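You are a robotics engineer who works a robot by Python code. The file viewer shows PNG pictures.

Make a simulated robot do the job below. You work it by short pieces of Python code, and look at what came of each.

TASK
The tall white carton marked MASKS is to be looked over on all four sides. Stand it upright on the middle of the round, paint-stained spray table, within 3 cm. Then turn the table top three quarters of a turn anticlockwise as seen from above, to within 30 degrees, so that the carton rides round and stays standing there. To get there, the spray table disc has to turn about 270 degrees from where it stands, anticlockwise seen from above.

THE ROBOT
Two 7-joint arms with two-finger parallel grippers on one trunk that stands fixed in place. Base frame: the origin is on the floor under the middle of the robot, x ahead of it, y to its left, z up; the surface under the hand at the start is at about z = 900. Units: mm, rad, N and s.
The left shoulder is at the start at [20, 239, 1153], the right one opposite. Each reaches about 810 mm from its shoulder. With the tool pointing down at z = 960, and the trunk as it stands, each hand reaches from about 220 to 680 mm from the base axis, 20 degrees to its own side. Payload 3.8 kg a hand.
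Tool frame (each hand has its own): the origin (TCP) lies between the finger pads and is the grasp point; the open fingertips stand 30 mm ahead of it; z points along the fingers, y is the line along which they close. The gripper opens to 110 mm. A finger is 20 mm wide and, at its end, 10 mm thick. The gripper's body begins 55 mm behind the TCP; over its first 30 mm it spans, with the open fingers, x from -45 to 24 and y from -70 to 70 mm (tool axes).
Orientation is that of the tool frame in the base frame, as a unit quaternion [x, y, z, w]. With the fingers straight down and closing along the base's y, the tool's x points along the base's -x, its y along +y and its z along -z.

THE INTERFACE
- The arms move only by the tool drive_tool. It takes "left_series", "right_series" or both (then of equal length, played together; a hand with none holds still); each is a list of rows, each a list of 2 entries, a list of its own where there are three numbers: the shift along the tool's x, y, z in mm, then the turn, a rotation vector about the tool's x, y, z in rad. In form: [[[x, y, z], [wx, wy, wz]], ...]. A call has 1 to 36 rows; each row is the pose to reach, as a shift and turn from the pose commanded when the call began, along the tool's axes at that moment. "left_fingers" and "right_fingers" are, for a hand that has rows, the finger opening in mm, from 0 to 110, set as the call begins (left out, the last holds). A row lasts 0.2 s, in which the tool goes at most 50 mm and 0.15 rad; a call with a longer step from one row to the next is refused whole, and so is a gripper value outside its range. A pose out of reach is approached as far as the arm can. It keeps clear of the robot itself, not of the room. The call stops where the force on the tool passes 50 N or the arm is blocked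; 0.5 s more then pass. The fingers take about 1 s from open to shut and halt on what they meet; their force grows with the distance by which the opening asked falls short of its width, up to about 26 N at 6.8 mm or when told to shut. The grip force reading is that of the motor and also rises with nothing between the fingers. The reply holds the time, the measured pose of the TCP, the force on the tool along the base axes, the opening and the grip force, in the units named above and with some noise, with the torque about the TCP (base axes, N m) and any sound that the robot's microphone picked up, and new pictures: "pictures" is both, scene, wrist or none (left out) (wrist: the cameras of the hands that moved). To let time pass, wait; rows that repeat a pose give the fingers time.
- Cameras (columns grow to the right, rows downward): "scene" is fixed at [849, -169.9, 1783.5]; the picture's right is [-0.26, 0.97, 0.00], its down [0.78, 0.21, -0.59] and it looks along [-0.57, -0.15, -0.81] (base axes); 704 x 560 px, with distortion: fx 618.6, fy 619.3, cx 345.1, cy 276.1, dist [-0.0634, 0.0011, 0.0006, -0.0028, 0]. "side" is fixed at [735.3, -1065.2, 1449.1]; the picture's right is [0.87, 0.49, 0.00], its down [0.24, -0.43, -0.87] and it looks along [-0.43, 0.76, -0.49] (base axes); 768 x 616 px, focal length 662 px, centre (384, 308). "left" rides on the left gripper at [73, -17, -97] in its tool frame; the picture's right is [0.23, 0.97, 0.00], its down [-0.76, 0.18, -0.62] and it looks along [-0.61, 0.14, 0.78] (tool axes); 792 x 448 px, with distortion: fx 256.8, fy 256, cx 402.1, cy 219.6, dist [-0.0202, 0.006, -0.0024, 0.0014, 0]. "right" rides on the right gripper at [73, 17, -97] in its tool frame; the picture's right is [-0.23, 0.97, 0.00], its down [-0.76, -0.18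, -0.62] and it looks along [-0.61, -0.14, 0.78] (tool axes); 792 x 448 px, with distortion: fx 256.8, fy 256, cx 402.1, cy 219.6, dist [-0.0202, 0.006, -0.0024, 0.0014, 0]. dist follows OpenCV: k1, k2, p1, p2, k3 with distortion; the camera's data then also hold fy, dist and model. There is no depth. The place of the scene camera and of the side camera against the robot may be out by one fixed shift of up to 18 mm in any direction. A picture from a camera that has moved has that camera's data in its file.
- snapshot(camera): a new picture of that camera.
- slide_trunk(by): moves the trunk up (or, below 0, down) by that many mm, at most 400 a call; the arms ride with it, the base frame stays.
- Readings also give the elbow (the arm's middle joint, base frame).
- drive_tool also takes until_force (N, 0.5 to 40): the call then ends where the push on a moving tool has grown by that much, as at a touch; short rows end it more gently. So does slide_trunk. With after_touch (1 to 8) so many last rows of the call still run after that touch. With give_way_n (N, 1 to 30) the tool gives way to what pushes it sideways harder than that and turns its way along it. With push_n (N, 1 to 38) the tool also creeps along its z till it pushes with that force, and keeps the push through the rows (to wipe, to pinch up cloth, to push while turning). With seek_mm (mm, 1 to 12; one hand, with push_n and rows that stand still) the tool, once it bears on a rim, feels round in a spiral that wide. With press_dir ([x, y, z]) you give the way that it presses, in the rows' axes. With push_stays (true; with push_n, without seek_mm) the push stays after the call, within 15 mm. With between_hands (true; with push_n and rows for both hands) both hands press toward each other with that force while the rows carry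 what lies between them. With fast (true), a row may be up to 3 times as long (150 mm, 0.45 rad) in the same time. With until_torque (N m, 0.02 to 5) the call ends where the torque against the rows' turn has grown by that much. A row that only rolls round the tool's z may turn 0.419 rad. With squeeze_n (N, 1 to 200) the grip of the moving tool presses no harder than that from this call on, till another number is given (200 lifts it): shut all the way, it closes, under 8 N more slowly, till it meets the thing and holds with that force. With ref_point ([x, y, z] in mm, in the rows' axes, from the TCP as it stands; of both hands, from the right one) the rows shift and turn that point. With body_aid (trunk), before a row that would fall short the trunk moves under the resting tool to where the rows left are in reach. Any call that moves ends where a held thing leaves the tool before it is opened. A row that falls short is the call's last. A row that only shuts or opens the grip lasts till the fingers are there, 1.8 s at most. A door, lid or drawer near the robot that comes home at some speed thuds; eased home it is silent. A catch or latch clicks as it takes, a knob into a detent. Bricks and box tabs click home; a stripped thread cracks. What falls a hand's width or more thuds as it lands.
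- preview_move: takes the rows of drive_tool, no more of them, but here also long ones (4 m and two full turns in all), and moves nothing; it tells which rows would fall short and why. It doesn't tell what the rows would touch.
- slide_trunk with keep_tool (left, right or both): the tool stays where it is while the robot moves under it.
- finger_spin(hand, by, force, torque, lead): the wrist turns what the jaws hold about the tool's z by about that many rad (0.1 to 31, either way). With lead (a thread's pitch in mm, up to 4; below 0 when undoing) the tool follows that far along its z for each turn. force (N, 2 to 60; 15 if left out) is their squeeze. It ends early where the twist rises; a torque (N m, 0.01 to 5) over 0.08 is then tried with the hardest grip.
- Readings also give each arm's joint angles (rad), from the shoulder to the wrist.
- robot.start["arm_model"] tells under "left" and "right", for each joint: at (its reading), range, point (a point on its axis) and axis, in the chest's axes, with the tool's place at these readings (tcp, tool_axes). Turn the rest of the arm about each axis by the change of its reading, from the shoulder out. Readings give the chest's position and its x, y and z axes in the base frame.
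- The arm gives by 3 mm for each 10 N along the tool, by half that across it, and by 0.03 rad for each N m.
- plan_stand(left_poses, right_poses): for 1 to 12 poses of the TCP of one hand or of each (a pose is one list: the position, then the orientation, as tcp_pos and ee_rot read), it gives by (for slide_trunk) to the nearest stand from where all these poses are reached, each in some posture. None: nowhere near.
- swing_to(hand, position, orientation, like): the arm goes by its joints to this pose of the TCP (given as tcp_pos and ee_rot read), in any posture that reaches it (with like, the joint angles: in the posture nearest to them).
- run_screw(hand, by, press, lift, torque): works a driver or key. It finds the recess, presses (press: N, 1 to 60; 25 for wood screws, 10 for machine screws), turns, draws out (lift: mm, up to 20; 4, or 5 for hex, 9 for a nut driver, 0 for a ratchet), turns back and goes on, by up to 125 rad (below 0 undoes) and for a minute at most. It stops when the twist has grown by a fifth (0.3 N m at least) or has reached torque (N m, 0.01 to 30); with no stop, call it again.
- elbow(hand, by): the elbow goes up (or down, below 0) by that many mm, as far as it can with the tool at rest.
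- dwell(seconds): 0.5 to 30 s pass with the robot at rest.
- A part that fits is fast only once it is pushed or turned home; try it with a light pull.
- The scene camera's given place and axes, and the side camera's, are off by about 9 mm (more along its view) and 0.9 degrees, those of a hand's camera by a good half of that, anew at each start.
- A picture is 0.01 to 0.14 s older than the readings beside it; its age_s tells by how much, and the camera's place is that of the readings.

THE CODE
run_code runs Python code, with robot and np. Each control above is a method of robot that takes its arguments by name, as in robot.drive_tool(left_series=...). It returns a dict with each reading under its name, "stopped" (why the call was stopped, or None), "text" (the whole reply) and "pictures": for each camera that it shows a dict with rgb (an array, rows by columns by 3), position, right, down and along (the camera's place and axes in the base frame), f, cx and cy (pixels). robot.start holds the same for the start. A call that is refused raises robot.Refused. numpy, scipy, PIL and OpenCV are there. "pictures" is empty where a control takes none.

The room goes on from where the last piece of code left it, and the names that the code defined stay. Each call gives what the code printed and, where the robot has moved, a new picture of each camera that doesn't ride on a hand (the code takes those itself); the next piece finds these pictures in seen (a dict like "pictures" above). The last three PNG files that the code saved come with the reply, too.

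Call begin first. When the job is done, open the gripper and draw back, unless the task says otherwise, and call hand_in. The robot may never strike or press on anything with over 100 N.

Request:
begin()

```text
The code runs in /workdir/runs/start0.
time: 0.0
left_tcp_pos: [421.2, -19.2, 1290.5]
left_ee_rot: [0.0, 1.0, 0.001, 0.0]
left_ft_force: [0.4, 0.0, 0.4]
left_moment: [0.02, -0.03, 0.01]
left_opening: 110.3
left_grasp_force: 0.1
left_joint angles: [2.185, -0.009, -1.428, 0.951, -1.107, 2.011, -2.03]
left_elbow: [278.8, 207.7, 1341.2]
right_tcp_pos: [391.7, -461.7, 1207.2]
right_ee_rot: [0.0, 1.0, 0.0, 0.001]
right_ft_force: [-0.3, 0.5, 0.4]
right_moment: [0.02, 0.01, 0.0]
right_opening: 110.0
right_grasp_force: 0.0
right_joint angles: [-0.274, 2.199, 0.447, 1.484, 2.168, -1.714, 0.185]
right_elbow: [101.2, -493.3, 1338.8]
trunk travel left (down, up): [-250.0, 320.0]
chest position: [0.2, -0.4, 1152.9]
chest axes: [[1.0, -0.0002, 0.0], [0.0002, 1.0, 0.0], [0.0, 0.0, 1.0]]
at 0 s; pictures: scene, side
```

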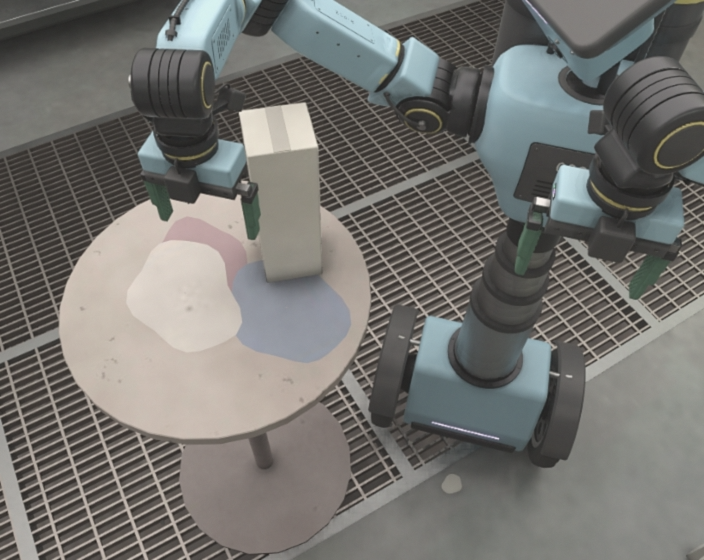

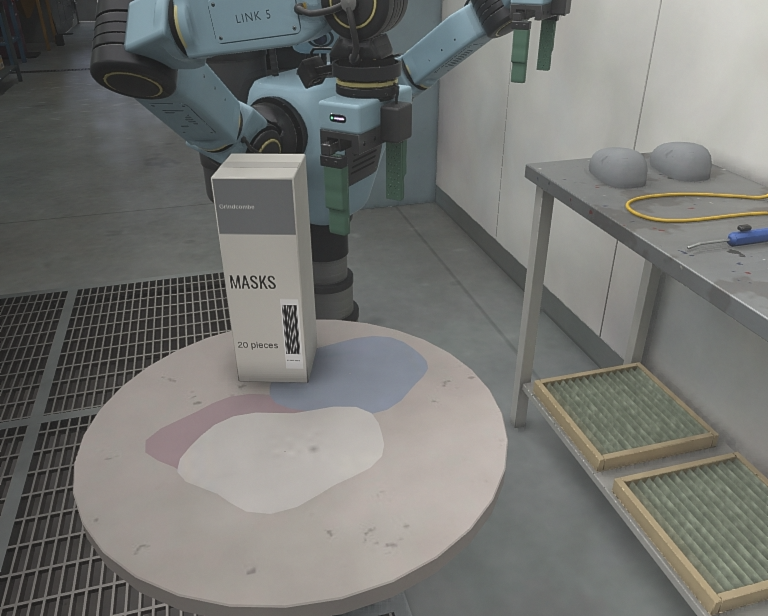

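```python
import numpy as np, cv2, json
from PIL import Image
print(robot.start.keys())
for k,v in robot.start.items():
    if k not in ('pictures',): print(k, v if k!='text' else '')
for c,p in robot.start['pictures'].items():
    print(c,{k:v for k,v in p.items() if k!='rgb'})
P0={}
for c in ['scene','side','left','right']:
    r=robot.snapshot(camera=c)
    p=r['pictures'][c]; P0[c]=p
    print(c,{k:v for k,v in p.items() if k!='rgb'})
    Image.fromarray(p['rgb']).save(f'{c}0.png')
```

```text
dict_keys(['stopped', 'text', 'time', 'left_tcp_pos', 'left_ee_rot', 'left_ft_force', 'left_moment', 'left_opening', 'left_grasp_force', 'left_joint angles', 'left_elbow', 'right_tcp_pos', 'right_ee_rot', 'right_ft_force', 'right_moment', 'right_opening', 'right_grasp_force', 'right_joint angles', 'right_elbow', 'trunk travel left (down, up)', 'chest position', 'chest axes', 'pictures', 'arm_model'])
stopped None
text 
time 0.0
left_tcp_pos [421.2, -19.2, 1290.5]
left_ee_rot [0.0, 1.0, 0.001, 0.0]
left_ft_force [0.4, 0.0, 0.4]
left_moment [0.02, -0.03, 0.01]
left_opening 110.3
left_grasp_force 0.1
left_joint angles [2.185, -0.009, -1.428, 0.951, -1.107, 2.011, -2.03]
left_elbow [278.8, 207.7, 1341.2]
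right_tcp_pos [391.7, -461.7, 1207.2]
right_ee_rot [0.0, 1.0, 0.0, 0.001]
right_ft_force [-0.3, 0.5, 0.4]
right_moment [0.02, 0.01, 0.0]
right_opening 110.0
right_grasp_force 0.0
right_joint angles [-0.274, 2.199, 0.447, 1.484, 2.168, -1.714, 0.185]
right_elbow [101.2, -493.3, 1338.8]
trunk travel left (down, up) [-250.0, 320.0]
chest position [0.2, -0.4, 1152.9]
chest axes [[1.0, -0.0002, 0.0], [0.0002, 1.0, 0.0], [0.0, 0.0, 1.0]]
arm_model {'left': {'at': [2.18515, -0.00908, -1.4275, 0.9519, -1.10706, 2.00992, -2.02982], 'range': [[-1.15192, 2.96706], [-0.40143, 2.56563], [-2.56563, 2.56563], [0.03491, 2.51327], [-2.86234, 2.86234], [-2.00713, 2.00713], [-3.00197, 3.00197]], 'point': [[20.0, 169.8, 0.0], [20.0, 238.8, 0.0], [99.0, 237.9, 55.7], [280.8, 206.6, 189.1], [340.2, 146.1, 241.6], [421.3, -18.1, 327.6], [421.3, -18.1, 272.6]], 'axis': [[0.0, -1.0, 0.0], [-0.5764, 0.0, 0.8171], [-0.8171, 0.0091, -0.5764], [0.5695, -0.1428, -0.8095], [-0.401, 0.8114, -0.4252], [0.8965, 0.443, -0.0001], [0.0, 0.0001, 1.0]], 'slides': [False, False, False, False, False, False, False], 'tcp': [421.3, -18.1, 137.6], 'tool_axes': [[-1.0, 0.0, 0.0], [0.0, 1.0, -0.0001], [0.0, -0.0001, -1.0]]}, 'right': {'at': [-0.27314, 2.19929, 0.4475, 1.48283, 2.16683, -1.71426, 0.185], 'range': [[-1.15192, 2.96706], [-0.40143, 2.56563], [-2.56563, 2.56563], [0.03491, 2.51327], [-2.86234, 2.86234], [-2.00713, 2.00713], [-3.00197, 3.00197]], 'point': [[20.0, -169.8, 0.0], [20.0, -238.8, 0.0], [35.3, -317.0, 54.8], [99.6, -492.1, 185.3], [194.4, -499.2, 215.4], [391.3, -462.3, 244.3], [391.3, -462.3, 189.3]], 'axis': [[0.0, -1.0, 0.0], [-0.9629, 0.0, 0.2698], [0.1586, -0.8089, 0.5661], [-0.2199, 0.5301, 0.8189], [0.9728, 0.1824, 0.1432], [0.1842, -0.9829, 0.0001], [0.0002, -0.0001, -1.0]], 'slides': [False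, False, False, False, False, False, False], 'tcp': [391.3, -462.3, 54.3], 'tool_axes': [[-1.0, -0.0003, -0.0002], [-0.0003, 1.0, -0.0001], [0.0002, -0.0001, -1.0]]}}
scene {'position': array([ 849. , -169.9, 1783.5]), 'right': array([-0.261 ,  0.9653,  0.    ]), 'down': array([ 0.7772,  0.2102, -0.5931]), 'along': array([-0.5725, -0.1548, -0.8052]), 'f': 618.6, 'cx': 345.1, 'cy': 276.1, 'fy': 619.3, 'dist': array([-0.0634,  0.0011,  0.0006, -0.0028,  0.    ]), 'model': 'radial', 'age_s': 0.042}
right {'position': array([ 318.2, -445.6, 1303.7]), 'right': array([2.268e-01, 9.740e-01, 3.000e-04]), 'down': array([ 0.7613, -0.1775,  0.6235]), 'along': array([ 0.6073, -0.1411, -0.7817]), 'f': 256.8, 'cx': 402.1, 'cy': 219.6, 'fy': 256.0, 'dist': array([-0.0202,  0.006 , -0.0024,  0.0014,  0.    ]), 'model': 'radial', 'age_s': 0.026}
left {'position': array([ 348.6,  -36.9, 1388.1]), 'right': array([-0.2266,  0.974 ,  0.    ]), 'down': array([0.7608, 0.1769, 0.6245]), 'along': array([ 0.6082,  0.1415, -0.7811]), 'f': 256.8, 'cx': 402.1, 'cy': 219.6, 'fy': 256.0, 'dist': array([-0.0202,  0.006 , -0.0024,  0.0014,  0.    ]), 'model': 'radial', 'age_s': 0.021}
side {'position': array([  735.3, -1065.2,  1449.1]), 'right': array([0.8691, 0.4947, 0.    ]), 'down': array([ 0.2432, -0.4272, -0.8709]), 'along': array([-0.4308,  0.7568, -0.4915]), 'f': 661.6, 'cx': 384.0, 'cy': 308.0, 'age_s': 0.043}
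scene {'position': array([ 849. , -169.9, 1783.5]), 'right': array([-0.261 ,  0.9653,  0.    ]), 'down': array([ 0.7772,  0.2102, -0.5931]), 'along': array([-0.5725, -0.1548, -0.8052]), 'f': 618.6, 'cx': 345.1, 'cy': 276.1, 'fy': 619.3, 'dist': array([-0.0634,  0.0011,  0.0006, -0.0028,  0.    ]), 'model': 'radial', 'age_s': 0.042}
side {'position': array([  735.3, -1065.2,  1449.1]), 'right': array([0.8691, 0.4947, 0.    ]), 'down': array([ 0.2432, -0.4272, -0.8709]), 'along': array([-0.4308,  0.7568, -0.4915]), 'f': 661.6, 'cx': 384.0, 'cy': 308.0, 'age_s': 0.043}
left {'position': array([ 348.6,  -36.9, 1388.1]), 'right': array([-0.2266,  0.974 ,  0.    ]), 'down': array([0.7608, 0.1769, 0.6245]), 'along': array([ 0.6082,  0.1415, -0.7811]), 'f': 256.8, 'cx': 402.1, 'cy': 219.6, 'fy': 256.0, 'dist': array([-0.0202,  0.006 , -0.0024,  0.0014,  0.    ]), 'model': 'radial', 'age_s': 0.021}
right {'position': array([ 318.2, -445.6, 1303.7]), 'right': array([2.268e-01, 9.740e-01, 3.000e-04]), 'down': array([ 0.7613, -0.1775,  0.6235]), 'along': array([ 0.6073, -0.1411, -0.7817]), 'f': 256.8, 'cx': 402.1, 'cy': 219.6, 'fy': 256.0, 'dist': array([-0.0202,  0.006 , -0.0024,  0.0014,  0.    ]), 'model': 'radial', 'age_s': 0.026}
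at 0 s; pictures: side0.png, left0.png, right0.png
```

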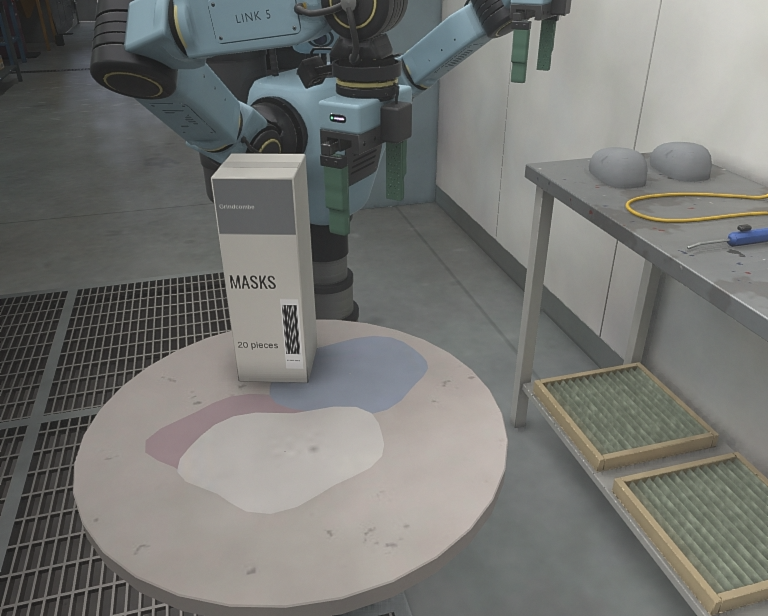

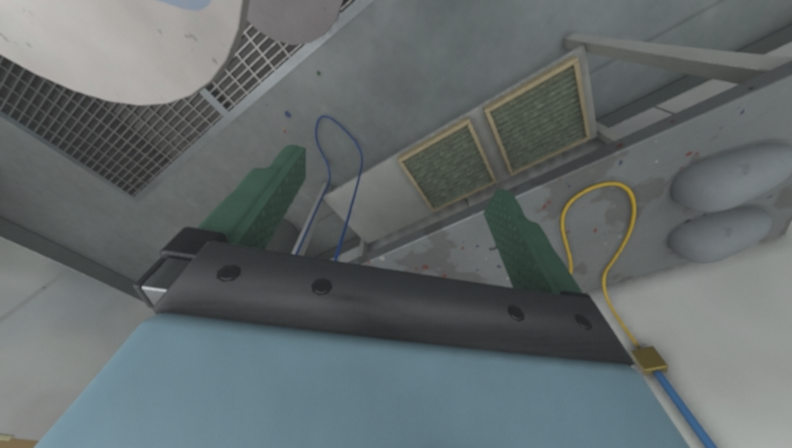

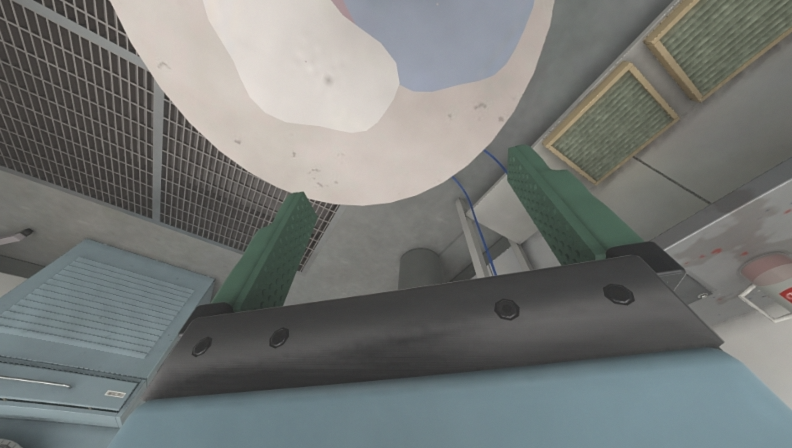

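```python
def crop(p,box,s,name,grid=20):
    im=Image.fromarray(p['rgb'] if isinstance(p,dict) else p).crop(box)
    im=im.resize((int(im.width*s),int(im.height*s)),Image.BICUBIC)
    a=np.array(im).copy()
    if grid:
        for x in range((box[0]//grid+1)*grid,box[2],grid):
            X=int((x-box[0]+0.5)*s); cv2.line(a,(X,0),(X,8),(255,0,0),1); cv2.putText(a,str(x),(X-12,20),0,0.35,(255,255,0),1)
        for y in range((box[1]//grid+1)*grid,box[3],grid):
            Y=int((y-box[1]+0.5)*s); cv2.line(a,(0,Y),(8,Y),(255,0,0),1); cv2.putText(a,str(y),(10,Y+4),0,0.35,(255,255,0),1)
    Image.fromarray(a).save(name)
def proj(p,X):
    X=np.atleast_2d(np.array(X,float))-p['position']
    x=X@p['right']/(X@p['along']); y=X@p['down']/(X@p['along'])
    if 'dist' in p:
        k1,k2,p1,p2,k3=p['dist']; r2=x*x+y*y; k=1+k1*r2+k2*r2**2+k3*r2**3
        x,y=x*k+2*p1*x*y+p2*(r2+2*x*x), y*k+p1*(r2+2*y*y)+2*p2*x*y
    return np.stack([p['f']*x+p['cx'],p.get('fy',p['f'])*y+p['cy']],1)
def ray(p,uv):
    uv=np.atleast_2d(np.array(uv,float))
    K=np.array([[p['f'],0,p['cx']],[0,p.get('fy',p['f']),p['cy']],[0,0,1]])
    n=cv2.undistortPoints(uv[:,None,:],K,np.array(p.get('dist',np.zeros(5)),float))[:,0,:]
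    d=n[:,:1]*p['right']+n[:,1:]*p['down']+p['along']
    return d/np.linalg.norm(d,axis=1,keepdims=True)
def onz(p,uv,z):
    d=ray(p,uv); t=(z-p['position'][2])/d[:,2]
    return p['position']+d*t[:,None]
def tri(obs):
    A=np.zeros((3,3));b=np.zeros(3)
    for p,uv in obs:
        d=ray(p,uv)[0]; M=np.eye(3)-np.outer(d,d); A+=M; b+=M@p['position']
    X=np.linalg.solve(A,b)
    return X,[np.round(proj(p,X)[0]-uv,1) for p,uv in obs]
crop(P0['scene'],(220,80,360,300),5,'a.png')
crop(P0['side'],(190,130,350,400),4,'b.png')
crop(P0['scene'],(40,180,390,460),3,'c.png')
```

```text
at 0 s; pictures: a.png, b.png, c.png
```

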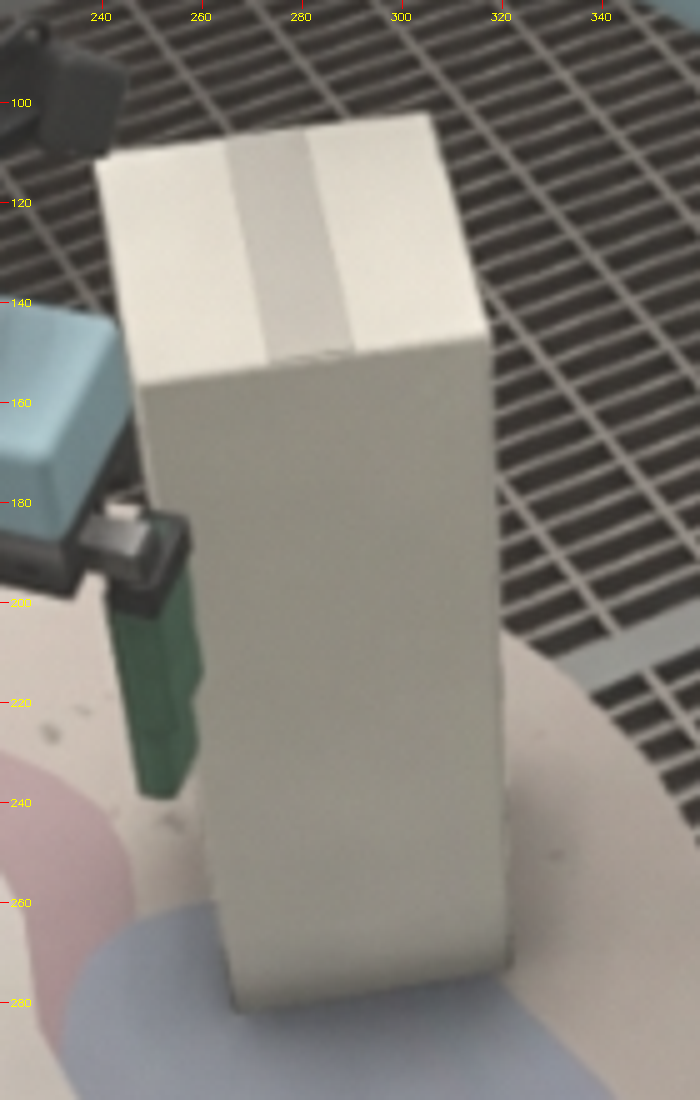

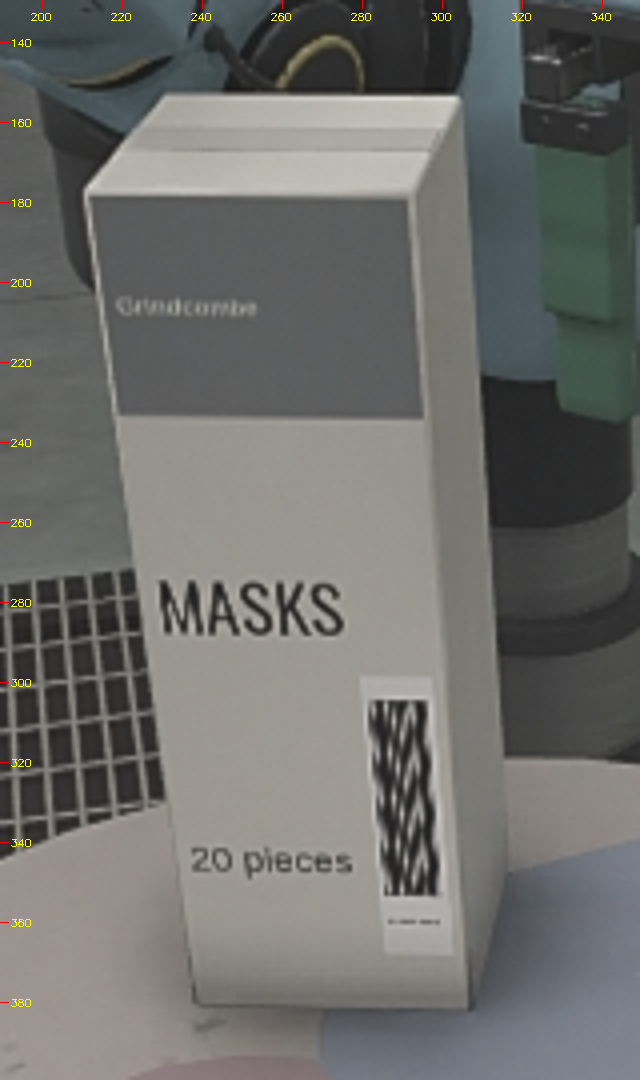

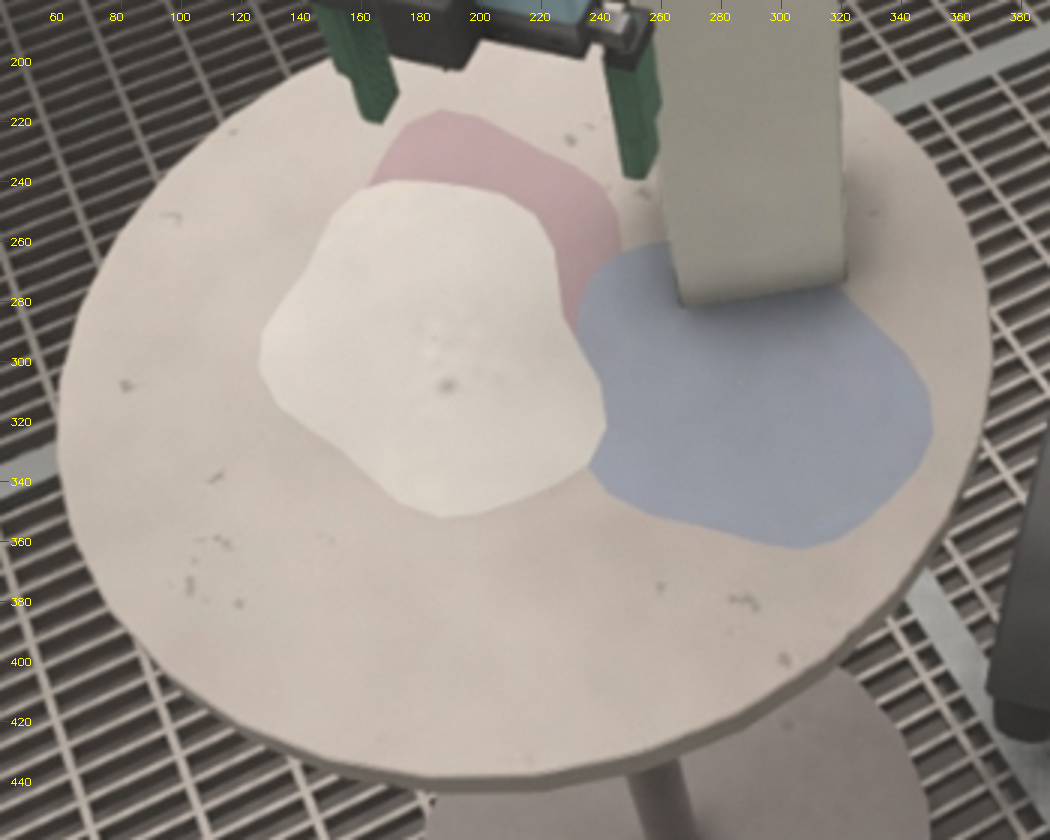

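```python
S,D,Rr=P0['scene'],P0['side'],P0['right']
pairs=[((247.2,156.2),(293,177.3)),((317.2,146),(305,153)),((238.6,111.5),(211,177)),((305.5,102),(231,153)),((266.5,281.8),(307.7,381.5)),((322,272.6),(316.5,347)),((189.2,307.7),(313,449))]
for a,b in pairs:
    X,e=tri([(S,a),(D,b)]); print(X.round(1),e)
print(tri([(S,(189.2,307.7)),(D,(313,449)),(Rr,(328,80))]))
print(tri([(S,(189.2,307.7)),(Rr,(328,80))]))
print(tri([(D,(313,449)),(Rr,(328,80))]))
rimS=[(59,325),(63,295),(76,263),(95,237),(120,215),(146,201),(322,206),(346,227),(362,253),(370,283),(369,312),(358,347),(338,380),(312,403),(283,420),(250,432),(215,438),(183,438),(150,432),(118,418),(92,398),(72,370),(62,345)]
rimD=[(75,460),(86,420),(115,385),(150,361),(200,340),(330,320),(380,325),(430,343),(470,370),(497,402),(507,440),(502,482),(480,520),(440,560),(390,587),(330,602),(260,605),(190,596),(130,567),(90,520)]
rimR=[(112,0),(140,58),(180,118),(230,167),(290,197),(350,206),(410,198),(460,171),(500,131),(530,80),(552,15)]
from scipy.optimize import least_squares
def circ(Q):
    f=lambda c:np.hypot(Q[:,0]-c[0],Q[:,1]-c[1])-c[2]
    s=least_squares(f,[Q[:,0].mean(),Q[:,1].mean(),250]); return s.x.round(1),np.abs(s.fun).max().round(1)
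for z in (880,900,920):
    print(z,[circ(onz(p,r,z)) for p,r in ((S,rimS),(D,rimD),(Rr,rimR))])
```

```text
[ 271.5 -465.  1200.6] [array([-0. , -0.6]), array([0.5, 0.5])]
[ 226.8 -378.3 1200.8] [array([-0. , -0.8]), array([0.6, 0.6])]
[ 185.7 -510.8 1200.5] [array([-0. , -0.2]), array([0.1, 0.1])]
[ 139.3 -422.6 1200.2] [array([-0., -0.]), array([0., 0.])]
[ 274.1 -467.2  909.4] [array([ 0.1, -0.5]), array([0.5, 0.4])]
[ 227.2 -380.5  903.6] [array([-0. ,  0.3]), array([-0.2, -0.2])]
[ 359.2 -576.3  908.5] [array([ 0.1, -0.4]), array([0.5, 0.4])]
(array([ 359.63190556, -570.54460866,  905.89167282]), [array([3.4, 1.4]), array([ 3.6, -0.6]), array([-6.9, -0.5])])
(array([ 363.26863345, -565.68898631,  915.10070999]), [array([4.1, 0.7]), array([-4.2,  2.8])])
(array([ 358.15534785, -566.29214455,  900.93939907]), [array([4.8, 0. ]), array([-3.7, -3.1])])
880 [(array([ 297. , -556.6,  276.4]), np.float64(4.1)), (array([ 289.9, -519.3,  278.3]), np.float64(8.5)), (array([ 320.4, -541.3,  284.5]), np.float64(8.8))]
900 [(array([ 309.2, -548. ,  270.3]), np.float64(4.0)), (array([ 305.6, -538.5,  268.6]), np.float64(8.2)), (array([ 320.3, -536.8,  271.1]), np.float64(8.4))]
920 [(array([ 321.4, -539.5,  264.2]), np.float64(3.9)), (array([ 321.2, -557.7,  258.8]), np.float64(7.9)), (array([ 320.2, -532.2,  257.6]), np.float64(8.0))]
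at 0 s; pictures: none, as the robot has not moved
```

```python
from scipy.spatial.transform import Rotation as Rot
ST={'r':robot.start}
def upd(r):
    ST['r']=r; return r
def pose(h='right'):
    r=ST['r']; return np.array(r[h+'_tcp_pos'],float),Rot.from_quat(r[h+'_ee_rot'])
def down(yaw_deg):
    return Rot.from_euler('z',yaw_deg,degrees=True)*Rot.from_quat([0,1,0,0])
def rel(poses,h='right'):
    p0,R0=pose(h)
    return [[list(map(float,R0.inv().apply(np.array(p)-p0))),list(map(float,(R0.inv()*R).as_rotvec()))] for p,R in poses]
def line(p1,R1=None,h='right',step=25,astep=0.08,ease=True):
    p0,R0=pose(h); p1=np.array(p1,float); R1=R0 if R1 is None else R1
    w=(R0.inv()*R1).as_rotvec()
    n=int(max(1,np.ceil(max(np.linalg.norm(p1-p0)/step,np.linalg.norm(w)/astep)*(1.3 if ease else 1))))
    n=min(n,35)
    ts=np.arange(1,n+1)/n
    if ease: ts=0.5*ts+0.5*(0.5-0.5*np.cos(np.pi*ts))
    return [(p0+(p1-p0)*t,R0*Rot.from_rotvec(w*t)) for t in ts]
def show(r,h='right'):
    print('t',r['time'],'stop',r['stopped'],'pos',r[h+'_tcp_pos'],'q',r[h+'_ee_rot'],'F',r[h+'_ft_force'],'M',r[h+'_moment'],'open',r[h+'_opening'],'grip',r[h+'_grasp_force'],'elbow',r[h+'_elbow'],'j',r[h+'_joint angles'],'chest',r['chest position'])
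def go(p1,R1=None,h='right',step=25,astep=0.08,fingers=None,ease=True,**kw):
    rows=rel(line(p1,R1,h,step,astep,ease),h)
    a={h+'_series':rows}
    if fingers is not None: a[h+'_fingers']=fingers
    r=upd(robot.drive_tool(**a,**kw)); show(r,h); return r
def snap(c,name=None):
    p=robot.snapshot(camera=c)['pictures'][c]
    if name: Image.fromarray(p['rgb']).save(name)
    return p
r=upd(robot.slide_trunk(by=130)); show(r)
print(robot.preview_move(right_series=rel([((206,-444,1320),down(28))]))['text'])
```

```text
t 2.2 stop None pos [390.0, -463.1, 1335.8] q [0.0, 1.0, 0.0, 0.001] F [-0.1, -0.7, 0.5] M [0.02, 0.04, 0.0] open 110.0 grip 0.2 elbow [99.8, -491.7, 1469.8] j [-0.272, 2.199, 0.445, 1.484, 2.168, -1.714, 0.185] chest [-0.1, 1.3, 1281.9]
every row is in reach
at 2 s; pictures: scene, side
```

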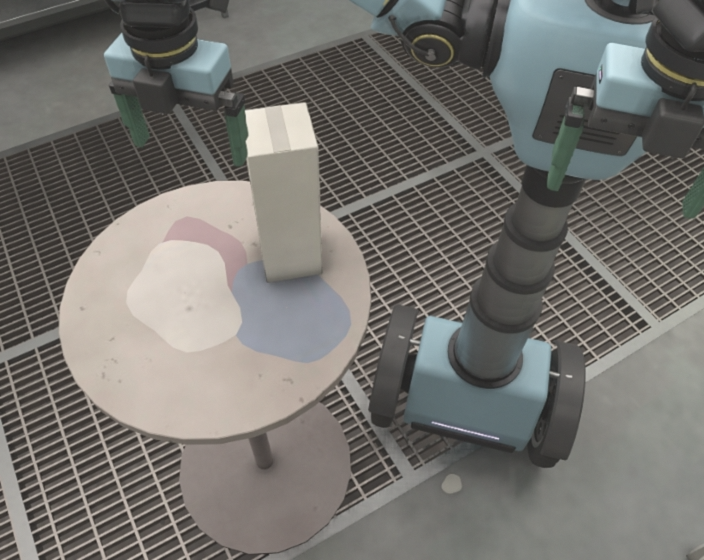

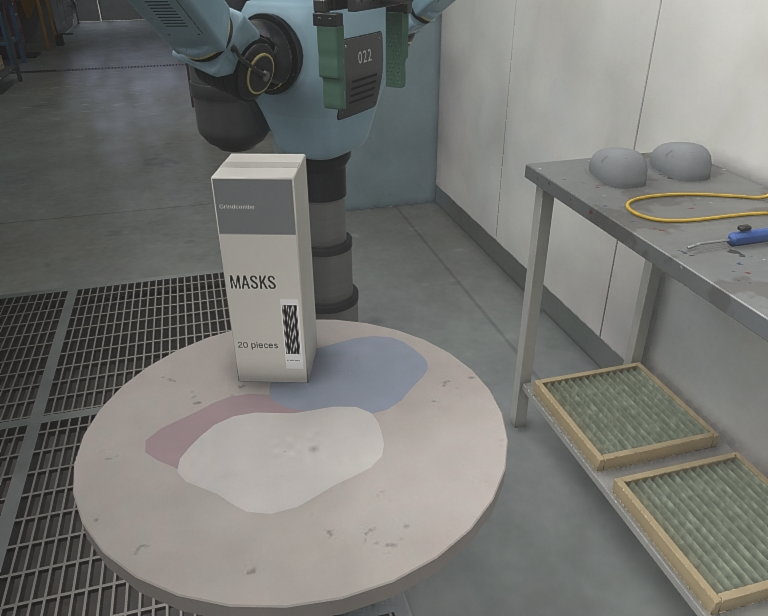

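```python
REF={'scene':seen['scene'],'side':seen['side']}
W0=snap('right')
r=go((206,-444,1300),down(28))
W1=snap('right','w1.png')
print({k:v for k,v in W1.items() if k!='rgb'})
print(proj(W1,[[271.5,-465,1200.5],[226.8,-378.3,1200.5],[185.7,-510.8,1200.5],[139.3,-422.6,1200.5]]))
```

```text
t 4.7 stop None pos [205.7, -442.7, 1301.1] q [-0.242, 0.97, -0.001, 0.0] F [-0.5, -0.4, 0.0] M [0.01, 0.02, 0.01] open 110.0 grip 0.0 elbow [-76.6, -513.6, 1426.7] j [0.766, 2.152, -0.326, 2.161, 2.204, -1.735, -0.161] chest [0.3, 0.1, 1282.7]
{'position': array([ 135. , -461.6, 1397.2]), 'right': array([-0.2578,  0.9662, -0.0022]), 'down': array([0.7543, 0.2027, 0.6245]), 'along': array([ 0.6037,  0.1593, -0.7811]), 'f': 256.8, 'cx': 402.1, 'cy': 219.6, 'fy': 256.0, 'dist': array([-0.0202,  0.006 , -0.0024,  0.0014,  0.    ]), 'model': 'radial', 'age_s': 0.038}
[[360.65970458 197.23898935]
 [468.23907006 177.28769053]
 [315.13690737  82.88153956]
 [460.49417765  44.15070008]]
at 5 s; pictures: scene, side, w1.png
```

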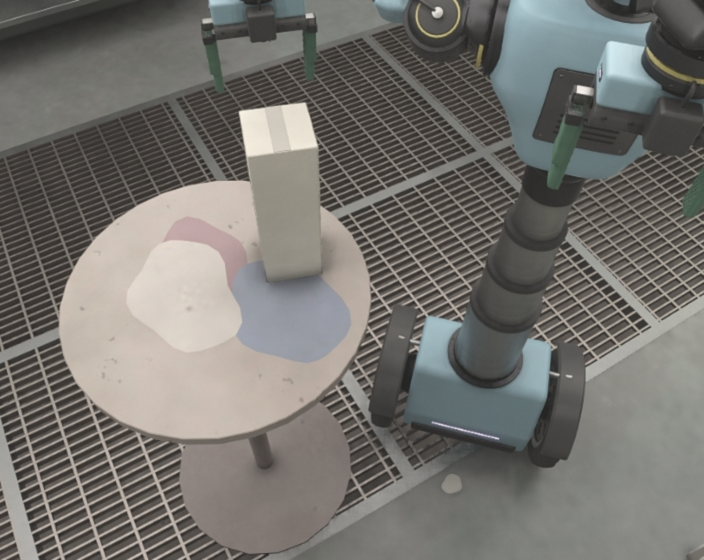

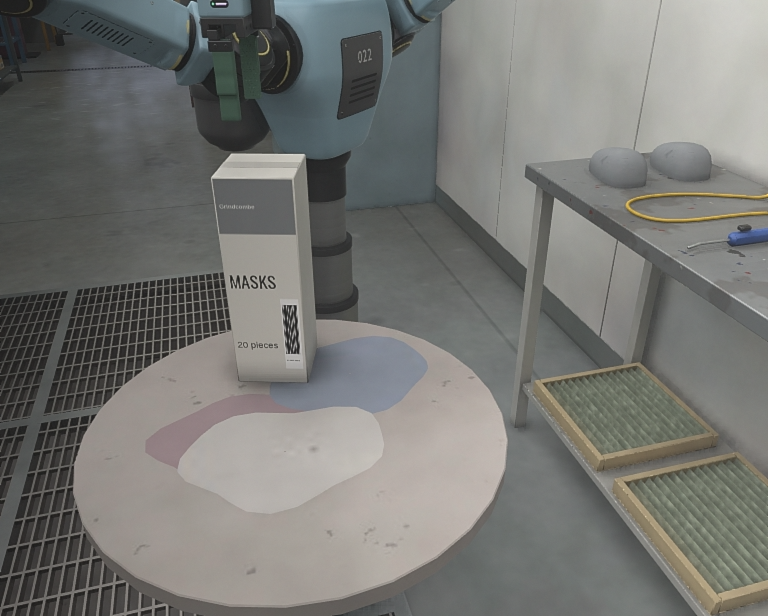

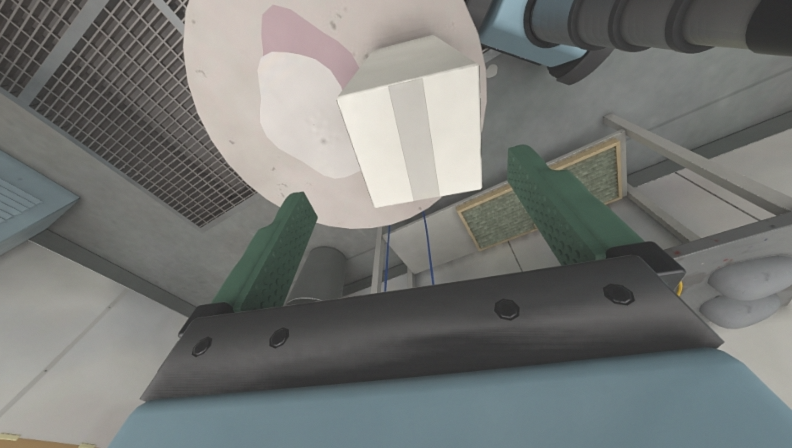

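```python
S1,D1=seen['scene'],seen['side']
p,R=pose()
def tips(p,R,op=110):
    o=op/2
    return np.array([p+R.apply([x,s*y,30]) for s in (-1,1) for y in (o,o+10) for x in (-10,10)])
T=tips(p,R)
print(T.round(1)); print(proj(S1,T).round(1)); print(proj(D1,T).round(1)); print(proj(W1,T).round(1))
crop(S1,(195,20,335,170),7,'a.png',10)
crop(D1,(195,40,325,190),7,'b.png',10)
crop(W1,(270,20,570,240),4,'c.png',20)
```

```text
[[ 240.4 -486.6 1271.2]
 [ 222.7 -496.  1271.2]
 [ 245.1 -495.4 1271.2]
 [ 227.4 -504.8 1271.2]
 [ 188.7 -389.5 1271. ]
 [ 171.1 -398.9 1271. ]
 [ 184.  -380.7 1271. ]
 [ 166.4 -390.1 1271. ]]
[[233.5  97.1]
 [231.8  88. ]
 [225.9  98.2]
 [224.3  89.1]
 [315.4  85.6]
 [312.5  76.8]
 [322.7  84.6]
 [319.7  75.8]]
[[255.1 117.5]
 [237.3 117.4]
 [253.3 119.7]
 [235.3 119.6]
 [272.4  96.7]
 [256.6  96.6]
 [273.8  95.1]
 [258.1  94.9]]
[[319.4 212.6]
 [304.7 185.4]
 [304.6 215.5]
 [288.8 188.8]
 [503.1 177. ]
 [503.6 143.2]
 [521.7 173.4]
 [524.  138.9]]
at 5 s; pictures: a.png, b.png, c.png
```

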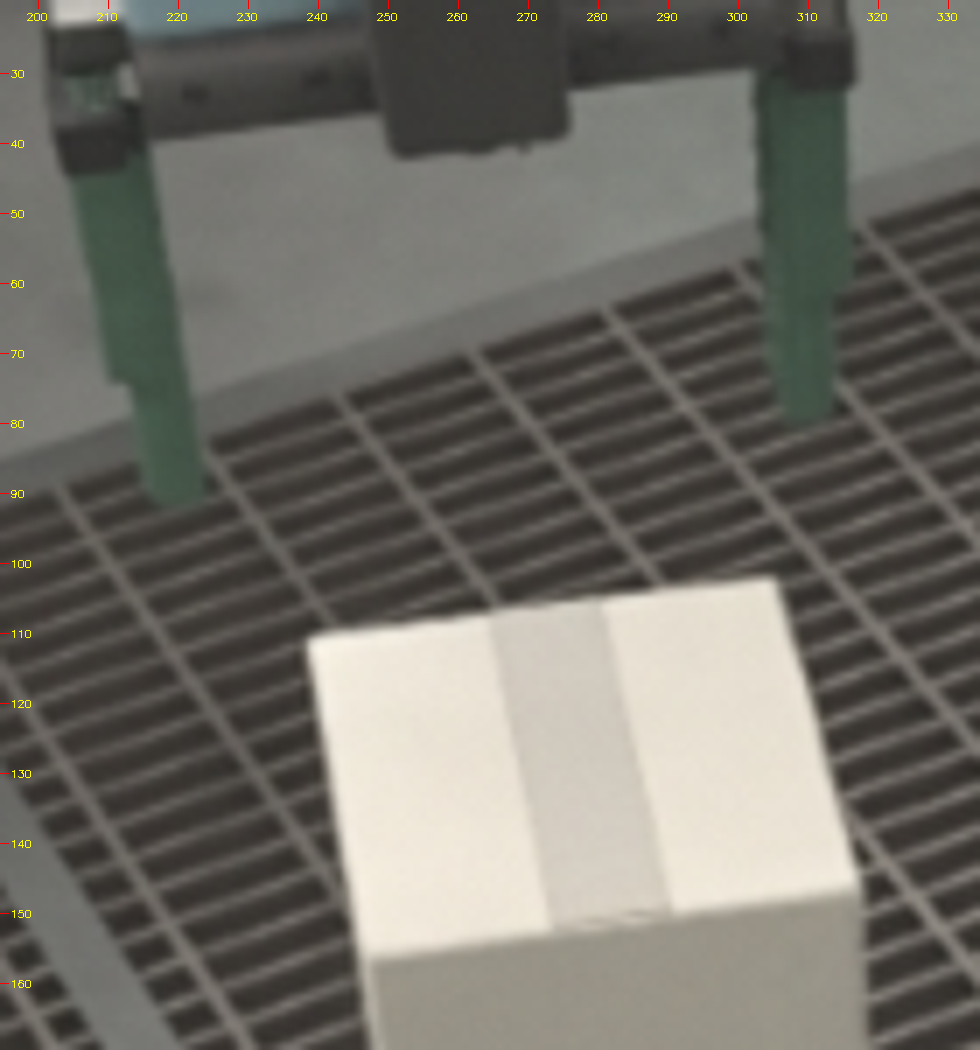

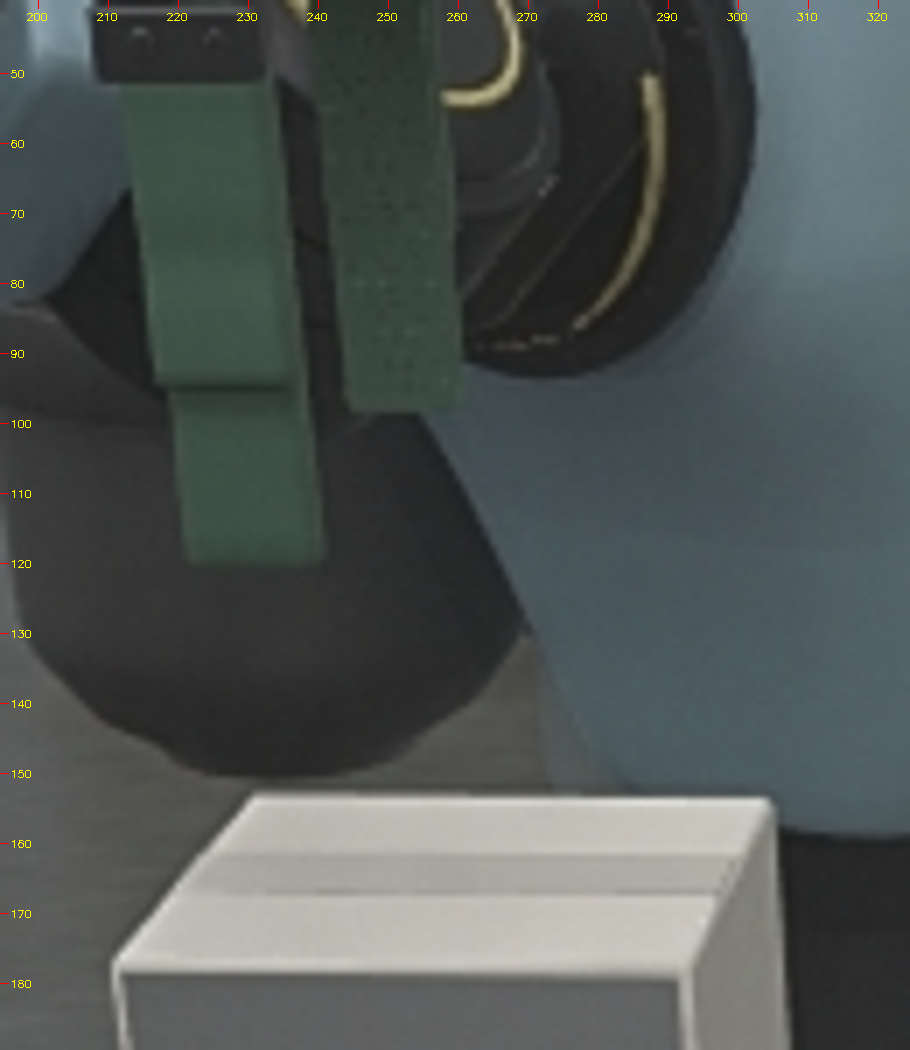

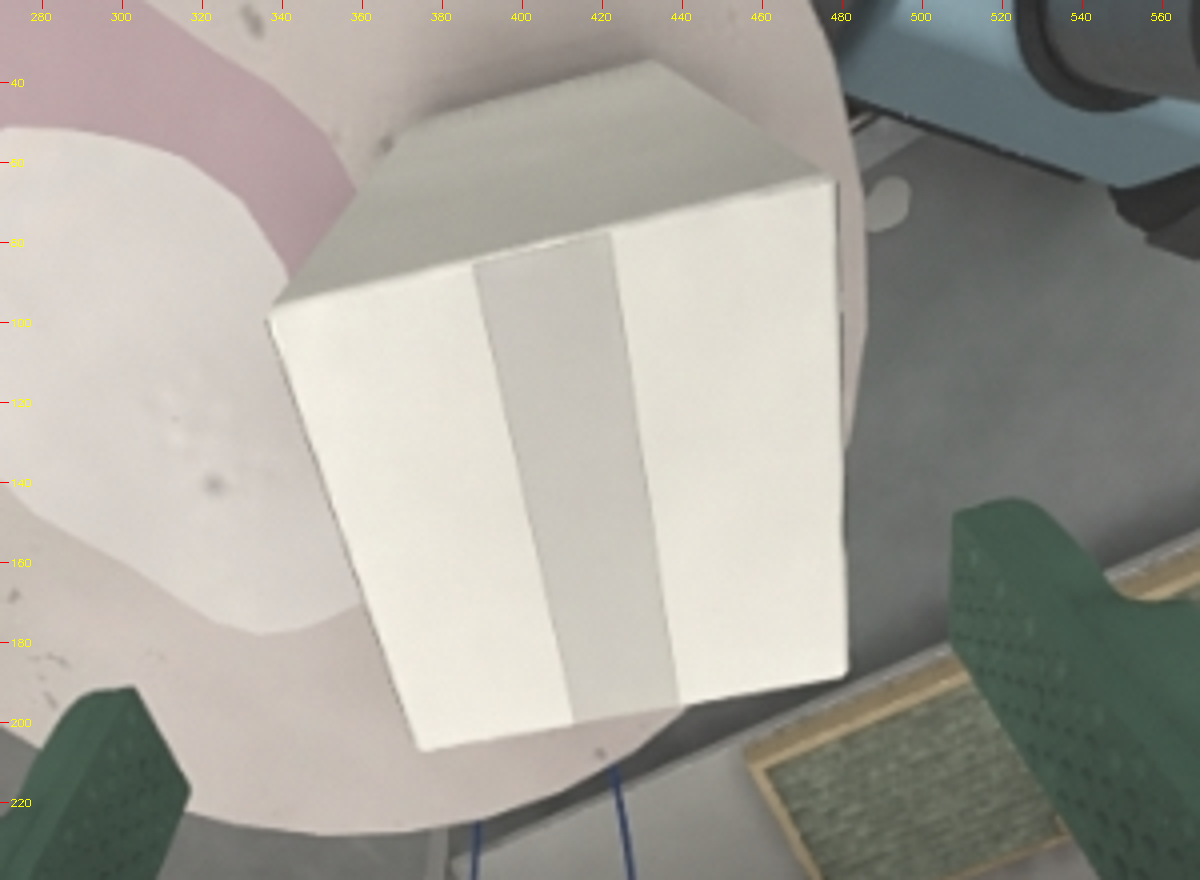

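```python
POSE1=pose()
def corr(p,d,local=False):
    # d: shift(3) in cam axes, rot(3) in cam axes
    q=dict(p); B=np.stack([p['right'],p['down'],p['along']],1)
    B2=B@Rot.from_rotvec(d[3:]).as_matrix()
    q['position']=p['position']+B@d[:3]; q['right'],q['down'],q['along']=B2.T
    return q
def cart(c):
    x,y,a,w,l,zt,zb=c; Rz=Rot.from_euler('z',a)
    return np.array([np.array([x,y,z])+Rz.apply([sx*l/2,sy*w/2,0]) for z in (zt,zb) for sx,sy in ((1,-1),(1,1),(-1,-1),(-1,1))])
rimW1=[(186,15),(185,60),(196,110),(222,158),(262,196),(330,226),(360,228),(400,223),(430,211),(486,95),(484,60),(472,20)]
rimS2=rimS+[(178,187),(205,182),(235,181)]
p,R=POSE1
p00=np.array(robot.start['right_tcp_pos']);R00=Rot.from_quat(robot.start['right_ee_rot'])
def resid(v,parts=False):
    cs,cd,cw=v[0:6],v[6:12],v[12:18]; c=v[18:25]; tc=v[25:28]; spot=np.r_[v[28:30],c[6]]; o=v[30]
    s=corr(S,cs); d=corr(D,cd); w1=corr(W1,cw); w0=corr(Rr,cw); w00=corr(W0,cw)
    C=cart(c); out={}
    out['S']=(proj(s,C[:6])-[(247.2,156.2),(317.2,146),(238.6,110.8),(305.5,102),(266.5,281.8),(322,272.6)]).ravel()
    out['D']=(proj(d,C[[0,1,2,3,4,5,6]])-[(293,177.3),(305,153.5),(210.7,177),(231,153),(307.7,381.5),(316.5,347),(238,380.7)]).ravel()
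    out['W']=(proj(w1,C[[0,1,2,3,7]])-[(374.3,207.5),(482,188),(336,96.5),(479,63),(433,34)]).ravel()
    out['spot']=np.r_[proj(s,spot)[0]-(189.2,307.7),proj(d,spot)[0]-(313,449),proj(w0,spot)[0]-(328,80),proj(w1,spot)[0]-(322.7,140.5)]
    F=lambda x,y:p+R.apply([x,y,30])
    out['fS']=(proj(s,[F(-10,-o-5),F(-10,o+5)])-[(219.5,92),(310,80.3)]).ravel()
    out['fD']=(proj(d,[F(10,-o-10),F(-10,-o),F(10,o),F(-10,o)])-[(221.3,120.2),(241,118.5),(244.5,98.2),(260.5,98.2)]).ravel()
    out['fW']=(proj(w1,[F(-10,-o),F(10,-o),F(-10,o),F(10,o)])-[(317,217.5),(303,191),(507.5,180),(507.5,147.5)]).ravel()
    for n,cam,rim in (('rS',s,rimS2),('rD',d,rimD),('rR',w0,rimR),('rW',w1,rimW1)):
        Q=onz(cam,rim,c[6]); out[n]=(np.hypot(Q[:,0]-tc[0],Q[:,1]-tc[1])-tc[2])/5
    out['prior']=np.r_[cs[:3]/12,cs[3:]/0.012,cd[:3]/12,cd[3:]/0.012,cw[:3]/4,cw[3:]/0.008,(o-55)/1.0]
    return out if parts else np.concatenate(list(out.values()))
v0=np.r_[np.zeros(18),206,-444,0.49,98,98,1200,904,315,-540,270,359,-570,55]
sol=least_squares(resid,v0,x_scale=np.r_[[10]*3,[.01]*3,[10]*3,[.01]*3,[5]*3,[.01]*3,5,5,.02,[5]*10],loss='soft_l1')
v=sol.x; np.set_printoptions(suppress=True,linewidth=160)
print(v[:18].round(3).reshape(3,6)); print('carton',v[18:25].round(2),np.degrees(v[20])); print('table',v[25:28],v[28:])
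for k,e in resid(v,True).items(): print(k,e.round(1))
```

```text
[[ 5.533  1.638 -5.562 -0.007  0.009 -0.001]
 [11.639  2.361  1.815  0.004  0.003  0.003]
 [-1.412 -3.543  2.497 -0.005  0.006  0.005]]
carton [ 211.56 -428.83    0.47   98.57   98.46 1198.85  901.53] 27.018690292447463
table [ 317.97665939 -528.96234722  267.92441188] [ 363.58565674 -560.35997485   55.69761857]
S [-0.6 -0.1  0.2  0.1  0.2 -0.2 -0.4 -0.2  0.4  0.2  0.1  0.2]
D [-0.1  0.3  0.   0.4 -0.1 -0.5 -0.2  0.1 -0.5  1.3 -0.1 -1.8 -0.3  0.4]
W [ 0.4 -0.1 -0.2  0.3  0.3  0.5 -0.1 -0.3  0.3  0.2]
spot [ 0.1  0.2 -0.3 -0.  -0.4  0.1  0.5  0.5]
fS [ 0.4  0.4  0.1 -0.3]
fD [ 0.4  0.4  0.7  0.   0.2 -0.6 -0.1 -0.5]
fW [ 0.6  0.2 -0.7 -0.5 -0.7  0.7  0.2 -0.8]
rS [-0.1 -0.1  0.1  0.3  0.4 -0.3 -0.1  0.1 -0.  -0.  -0.1  0.1  0.8  0.7  0.5  0.3  0.1 -0.  -0.1 -0.3 -0.5 -0.7 -0.4  0.4 -0.1 -0.6]
rD [-0.1  1.4  1.9  1.3 -0.2 -0.7  0.1 -0.5 -0.7 -0.2 -0.3  0.2  0.3  1.   1.1  0.5 -0.3 -0.2 -0.7 -1.4]
rR [-1.  -0.3  1.1  2.5  1.6 -0.1 -0.  -0.3 -0.3 -0.3 -0.2]
rW [-0.3 -0.5 -0.1  0.3 -0.4 -0.5 -0.9  0.4  1.8 -0.3 -0.  -0.1]
prior [ 0.5  0.1 -0.5 -0.6  0.8 -0.1  1.   0.2  0.2  0.4  0.3  0.2 -0.4 -0.9  0.6 -0.6  0.8  0.6  0.7]
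at 5 s; pictures: none, as the robot has not moved
```

```python
CS,CD,CW=v[0:6].copy(),v[6:12].copy(),v[12:18].copy(); CART=v[18:25].copy(); TC=v[25:28].copy()
r=go((211.6,-428.8,1240),down(27),step=15)
W2=snap('right')
a=W2['rgb'].copy()
for u in proj(corr(W2,CW),cart(CART)[:4]): cv2.circle(a,tuple(np.round(u).astype(int)),2,(255,0,0),-1)
crop(a,(230,0,620,260),3,'a.png')
```

```text
t 6.2 stop None pos [213.2, -429.1, 1240.6] q [-0.233, 0.972, 0.003, 0.0] F [-0.9, -0.1, -0.3] M [0.0, -0.03, -0.02] open 110.0 grip 0.0 elbow [-71.3, -518.8, 1412.7] j [0.78, 2.114, -0.482, 2.295, 2.101, -1.585, -0.072] chest [0.2, 0.1, 1282.8]
at 6 s; pictures: scene, side, a.png
```

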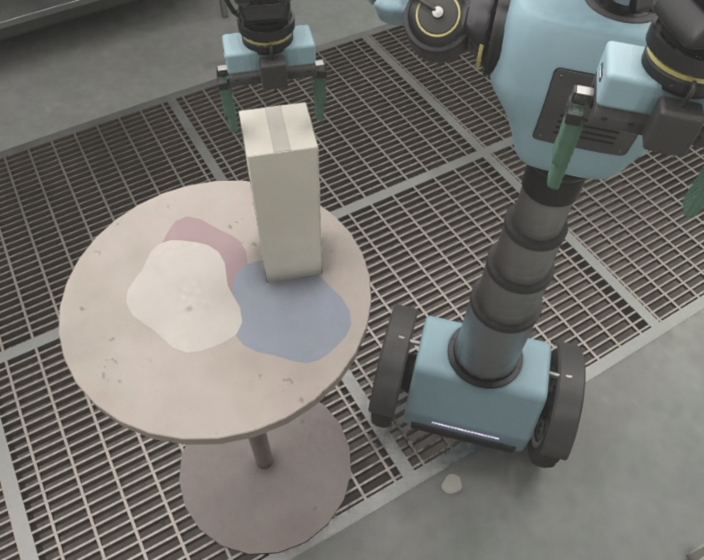

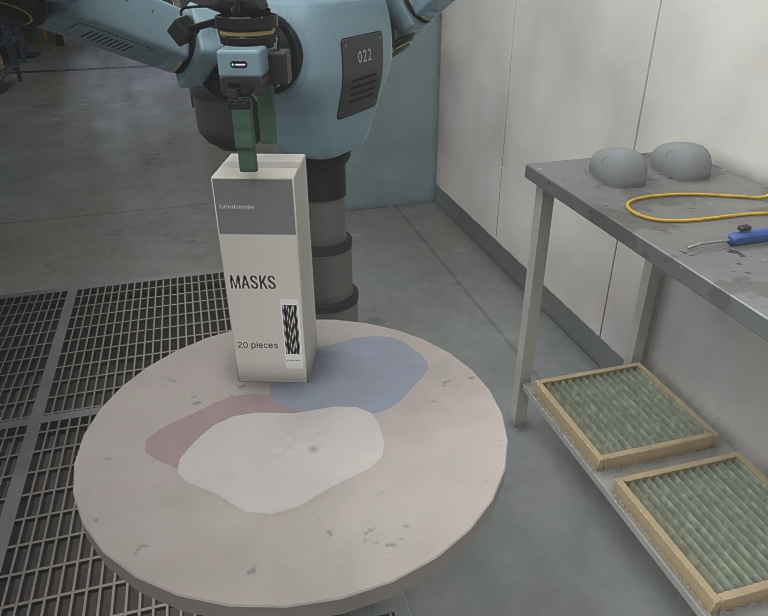

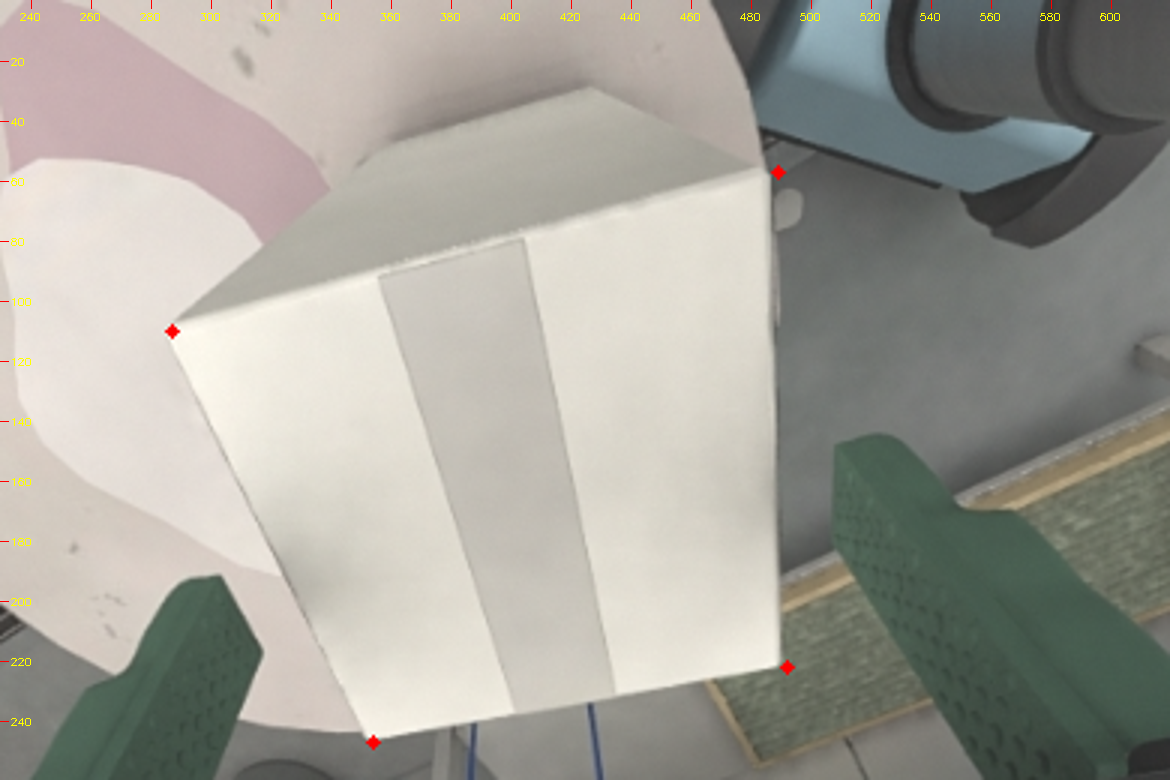

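```python
r=go((211.8,-429.5,1165),down(27),step=6,until_force=3,ease=False)
W3=snap('right','w.png')
```

```text
t 9.7 stop None pos [212.0, -430.5, 1166.2] q [-0.233, 0.973, -0.001, -0.001] F [0.3, -1.0, -0.2] M [-0.01, 0.0, -0.01] open 110.0 grip 0.0 elbow [-68.2, -527.3, 1404.7] j [0.775, 2.101, -0.731, 2.402, 1.906, -1.377, -0.04] chest [0.2, 0.1, 1282.8]
at 10 s; pictures: scene, side, w.png
```

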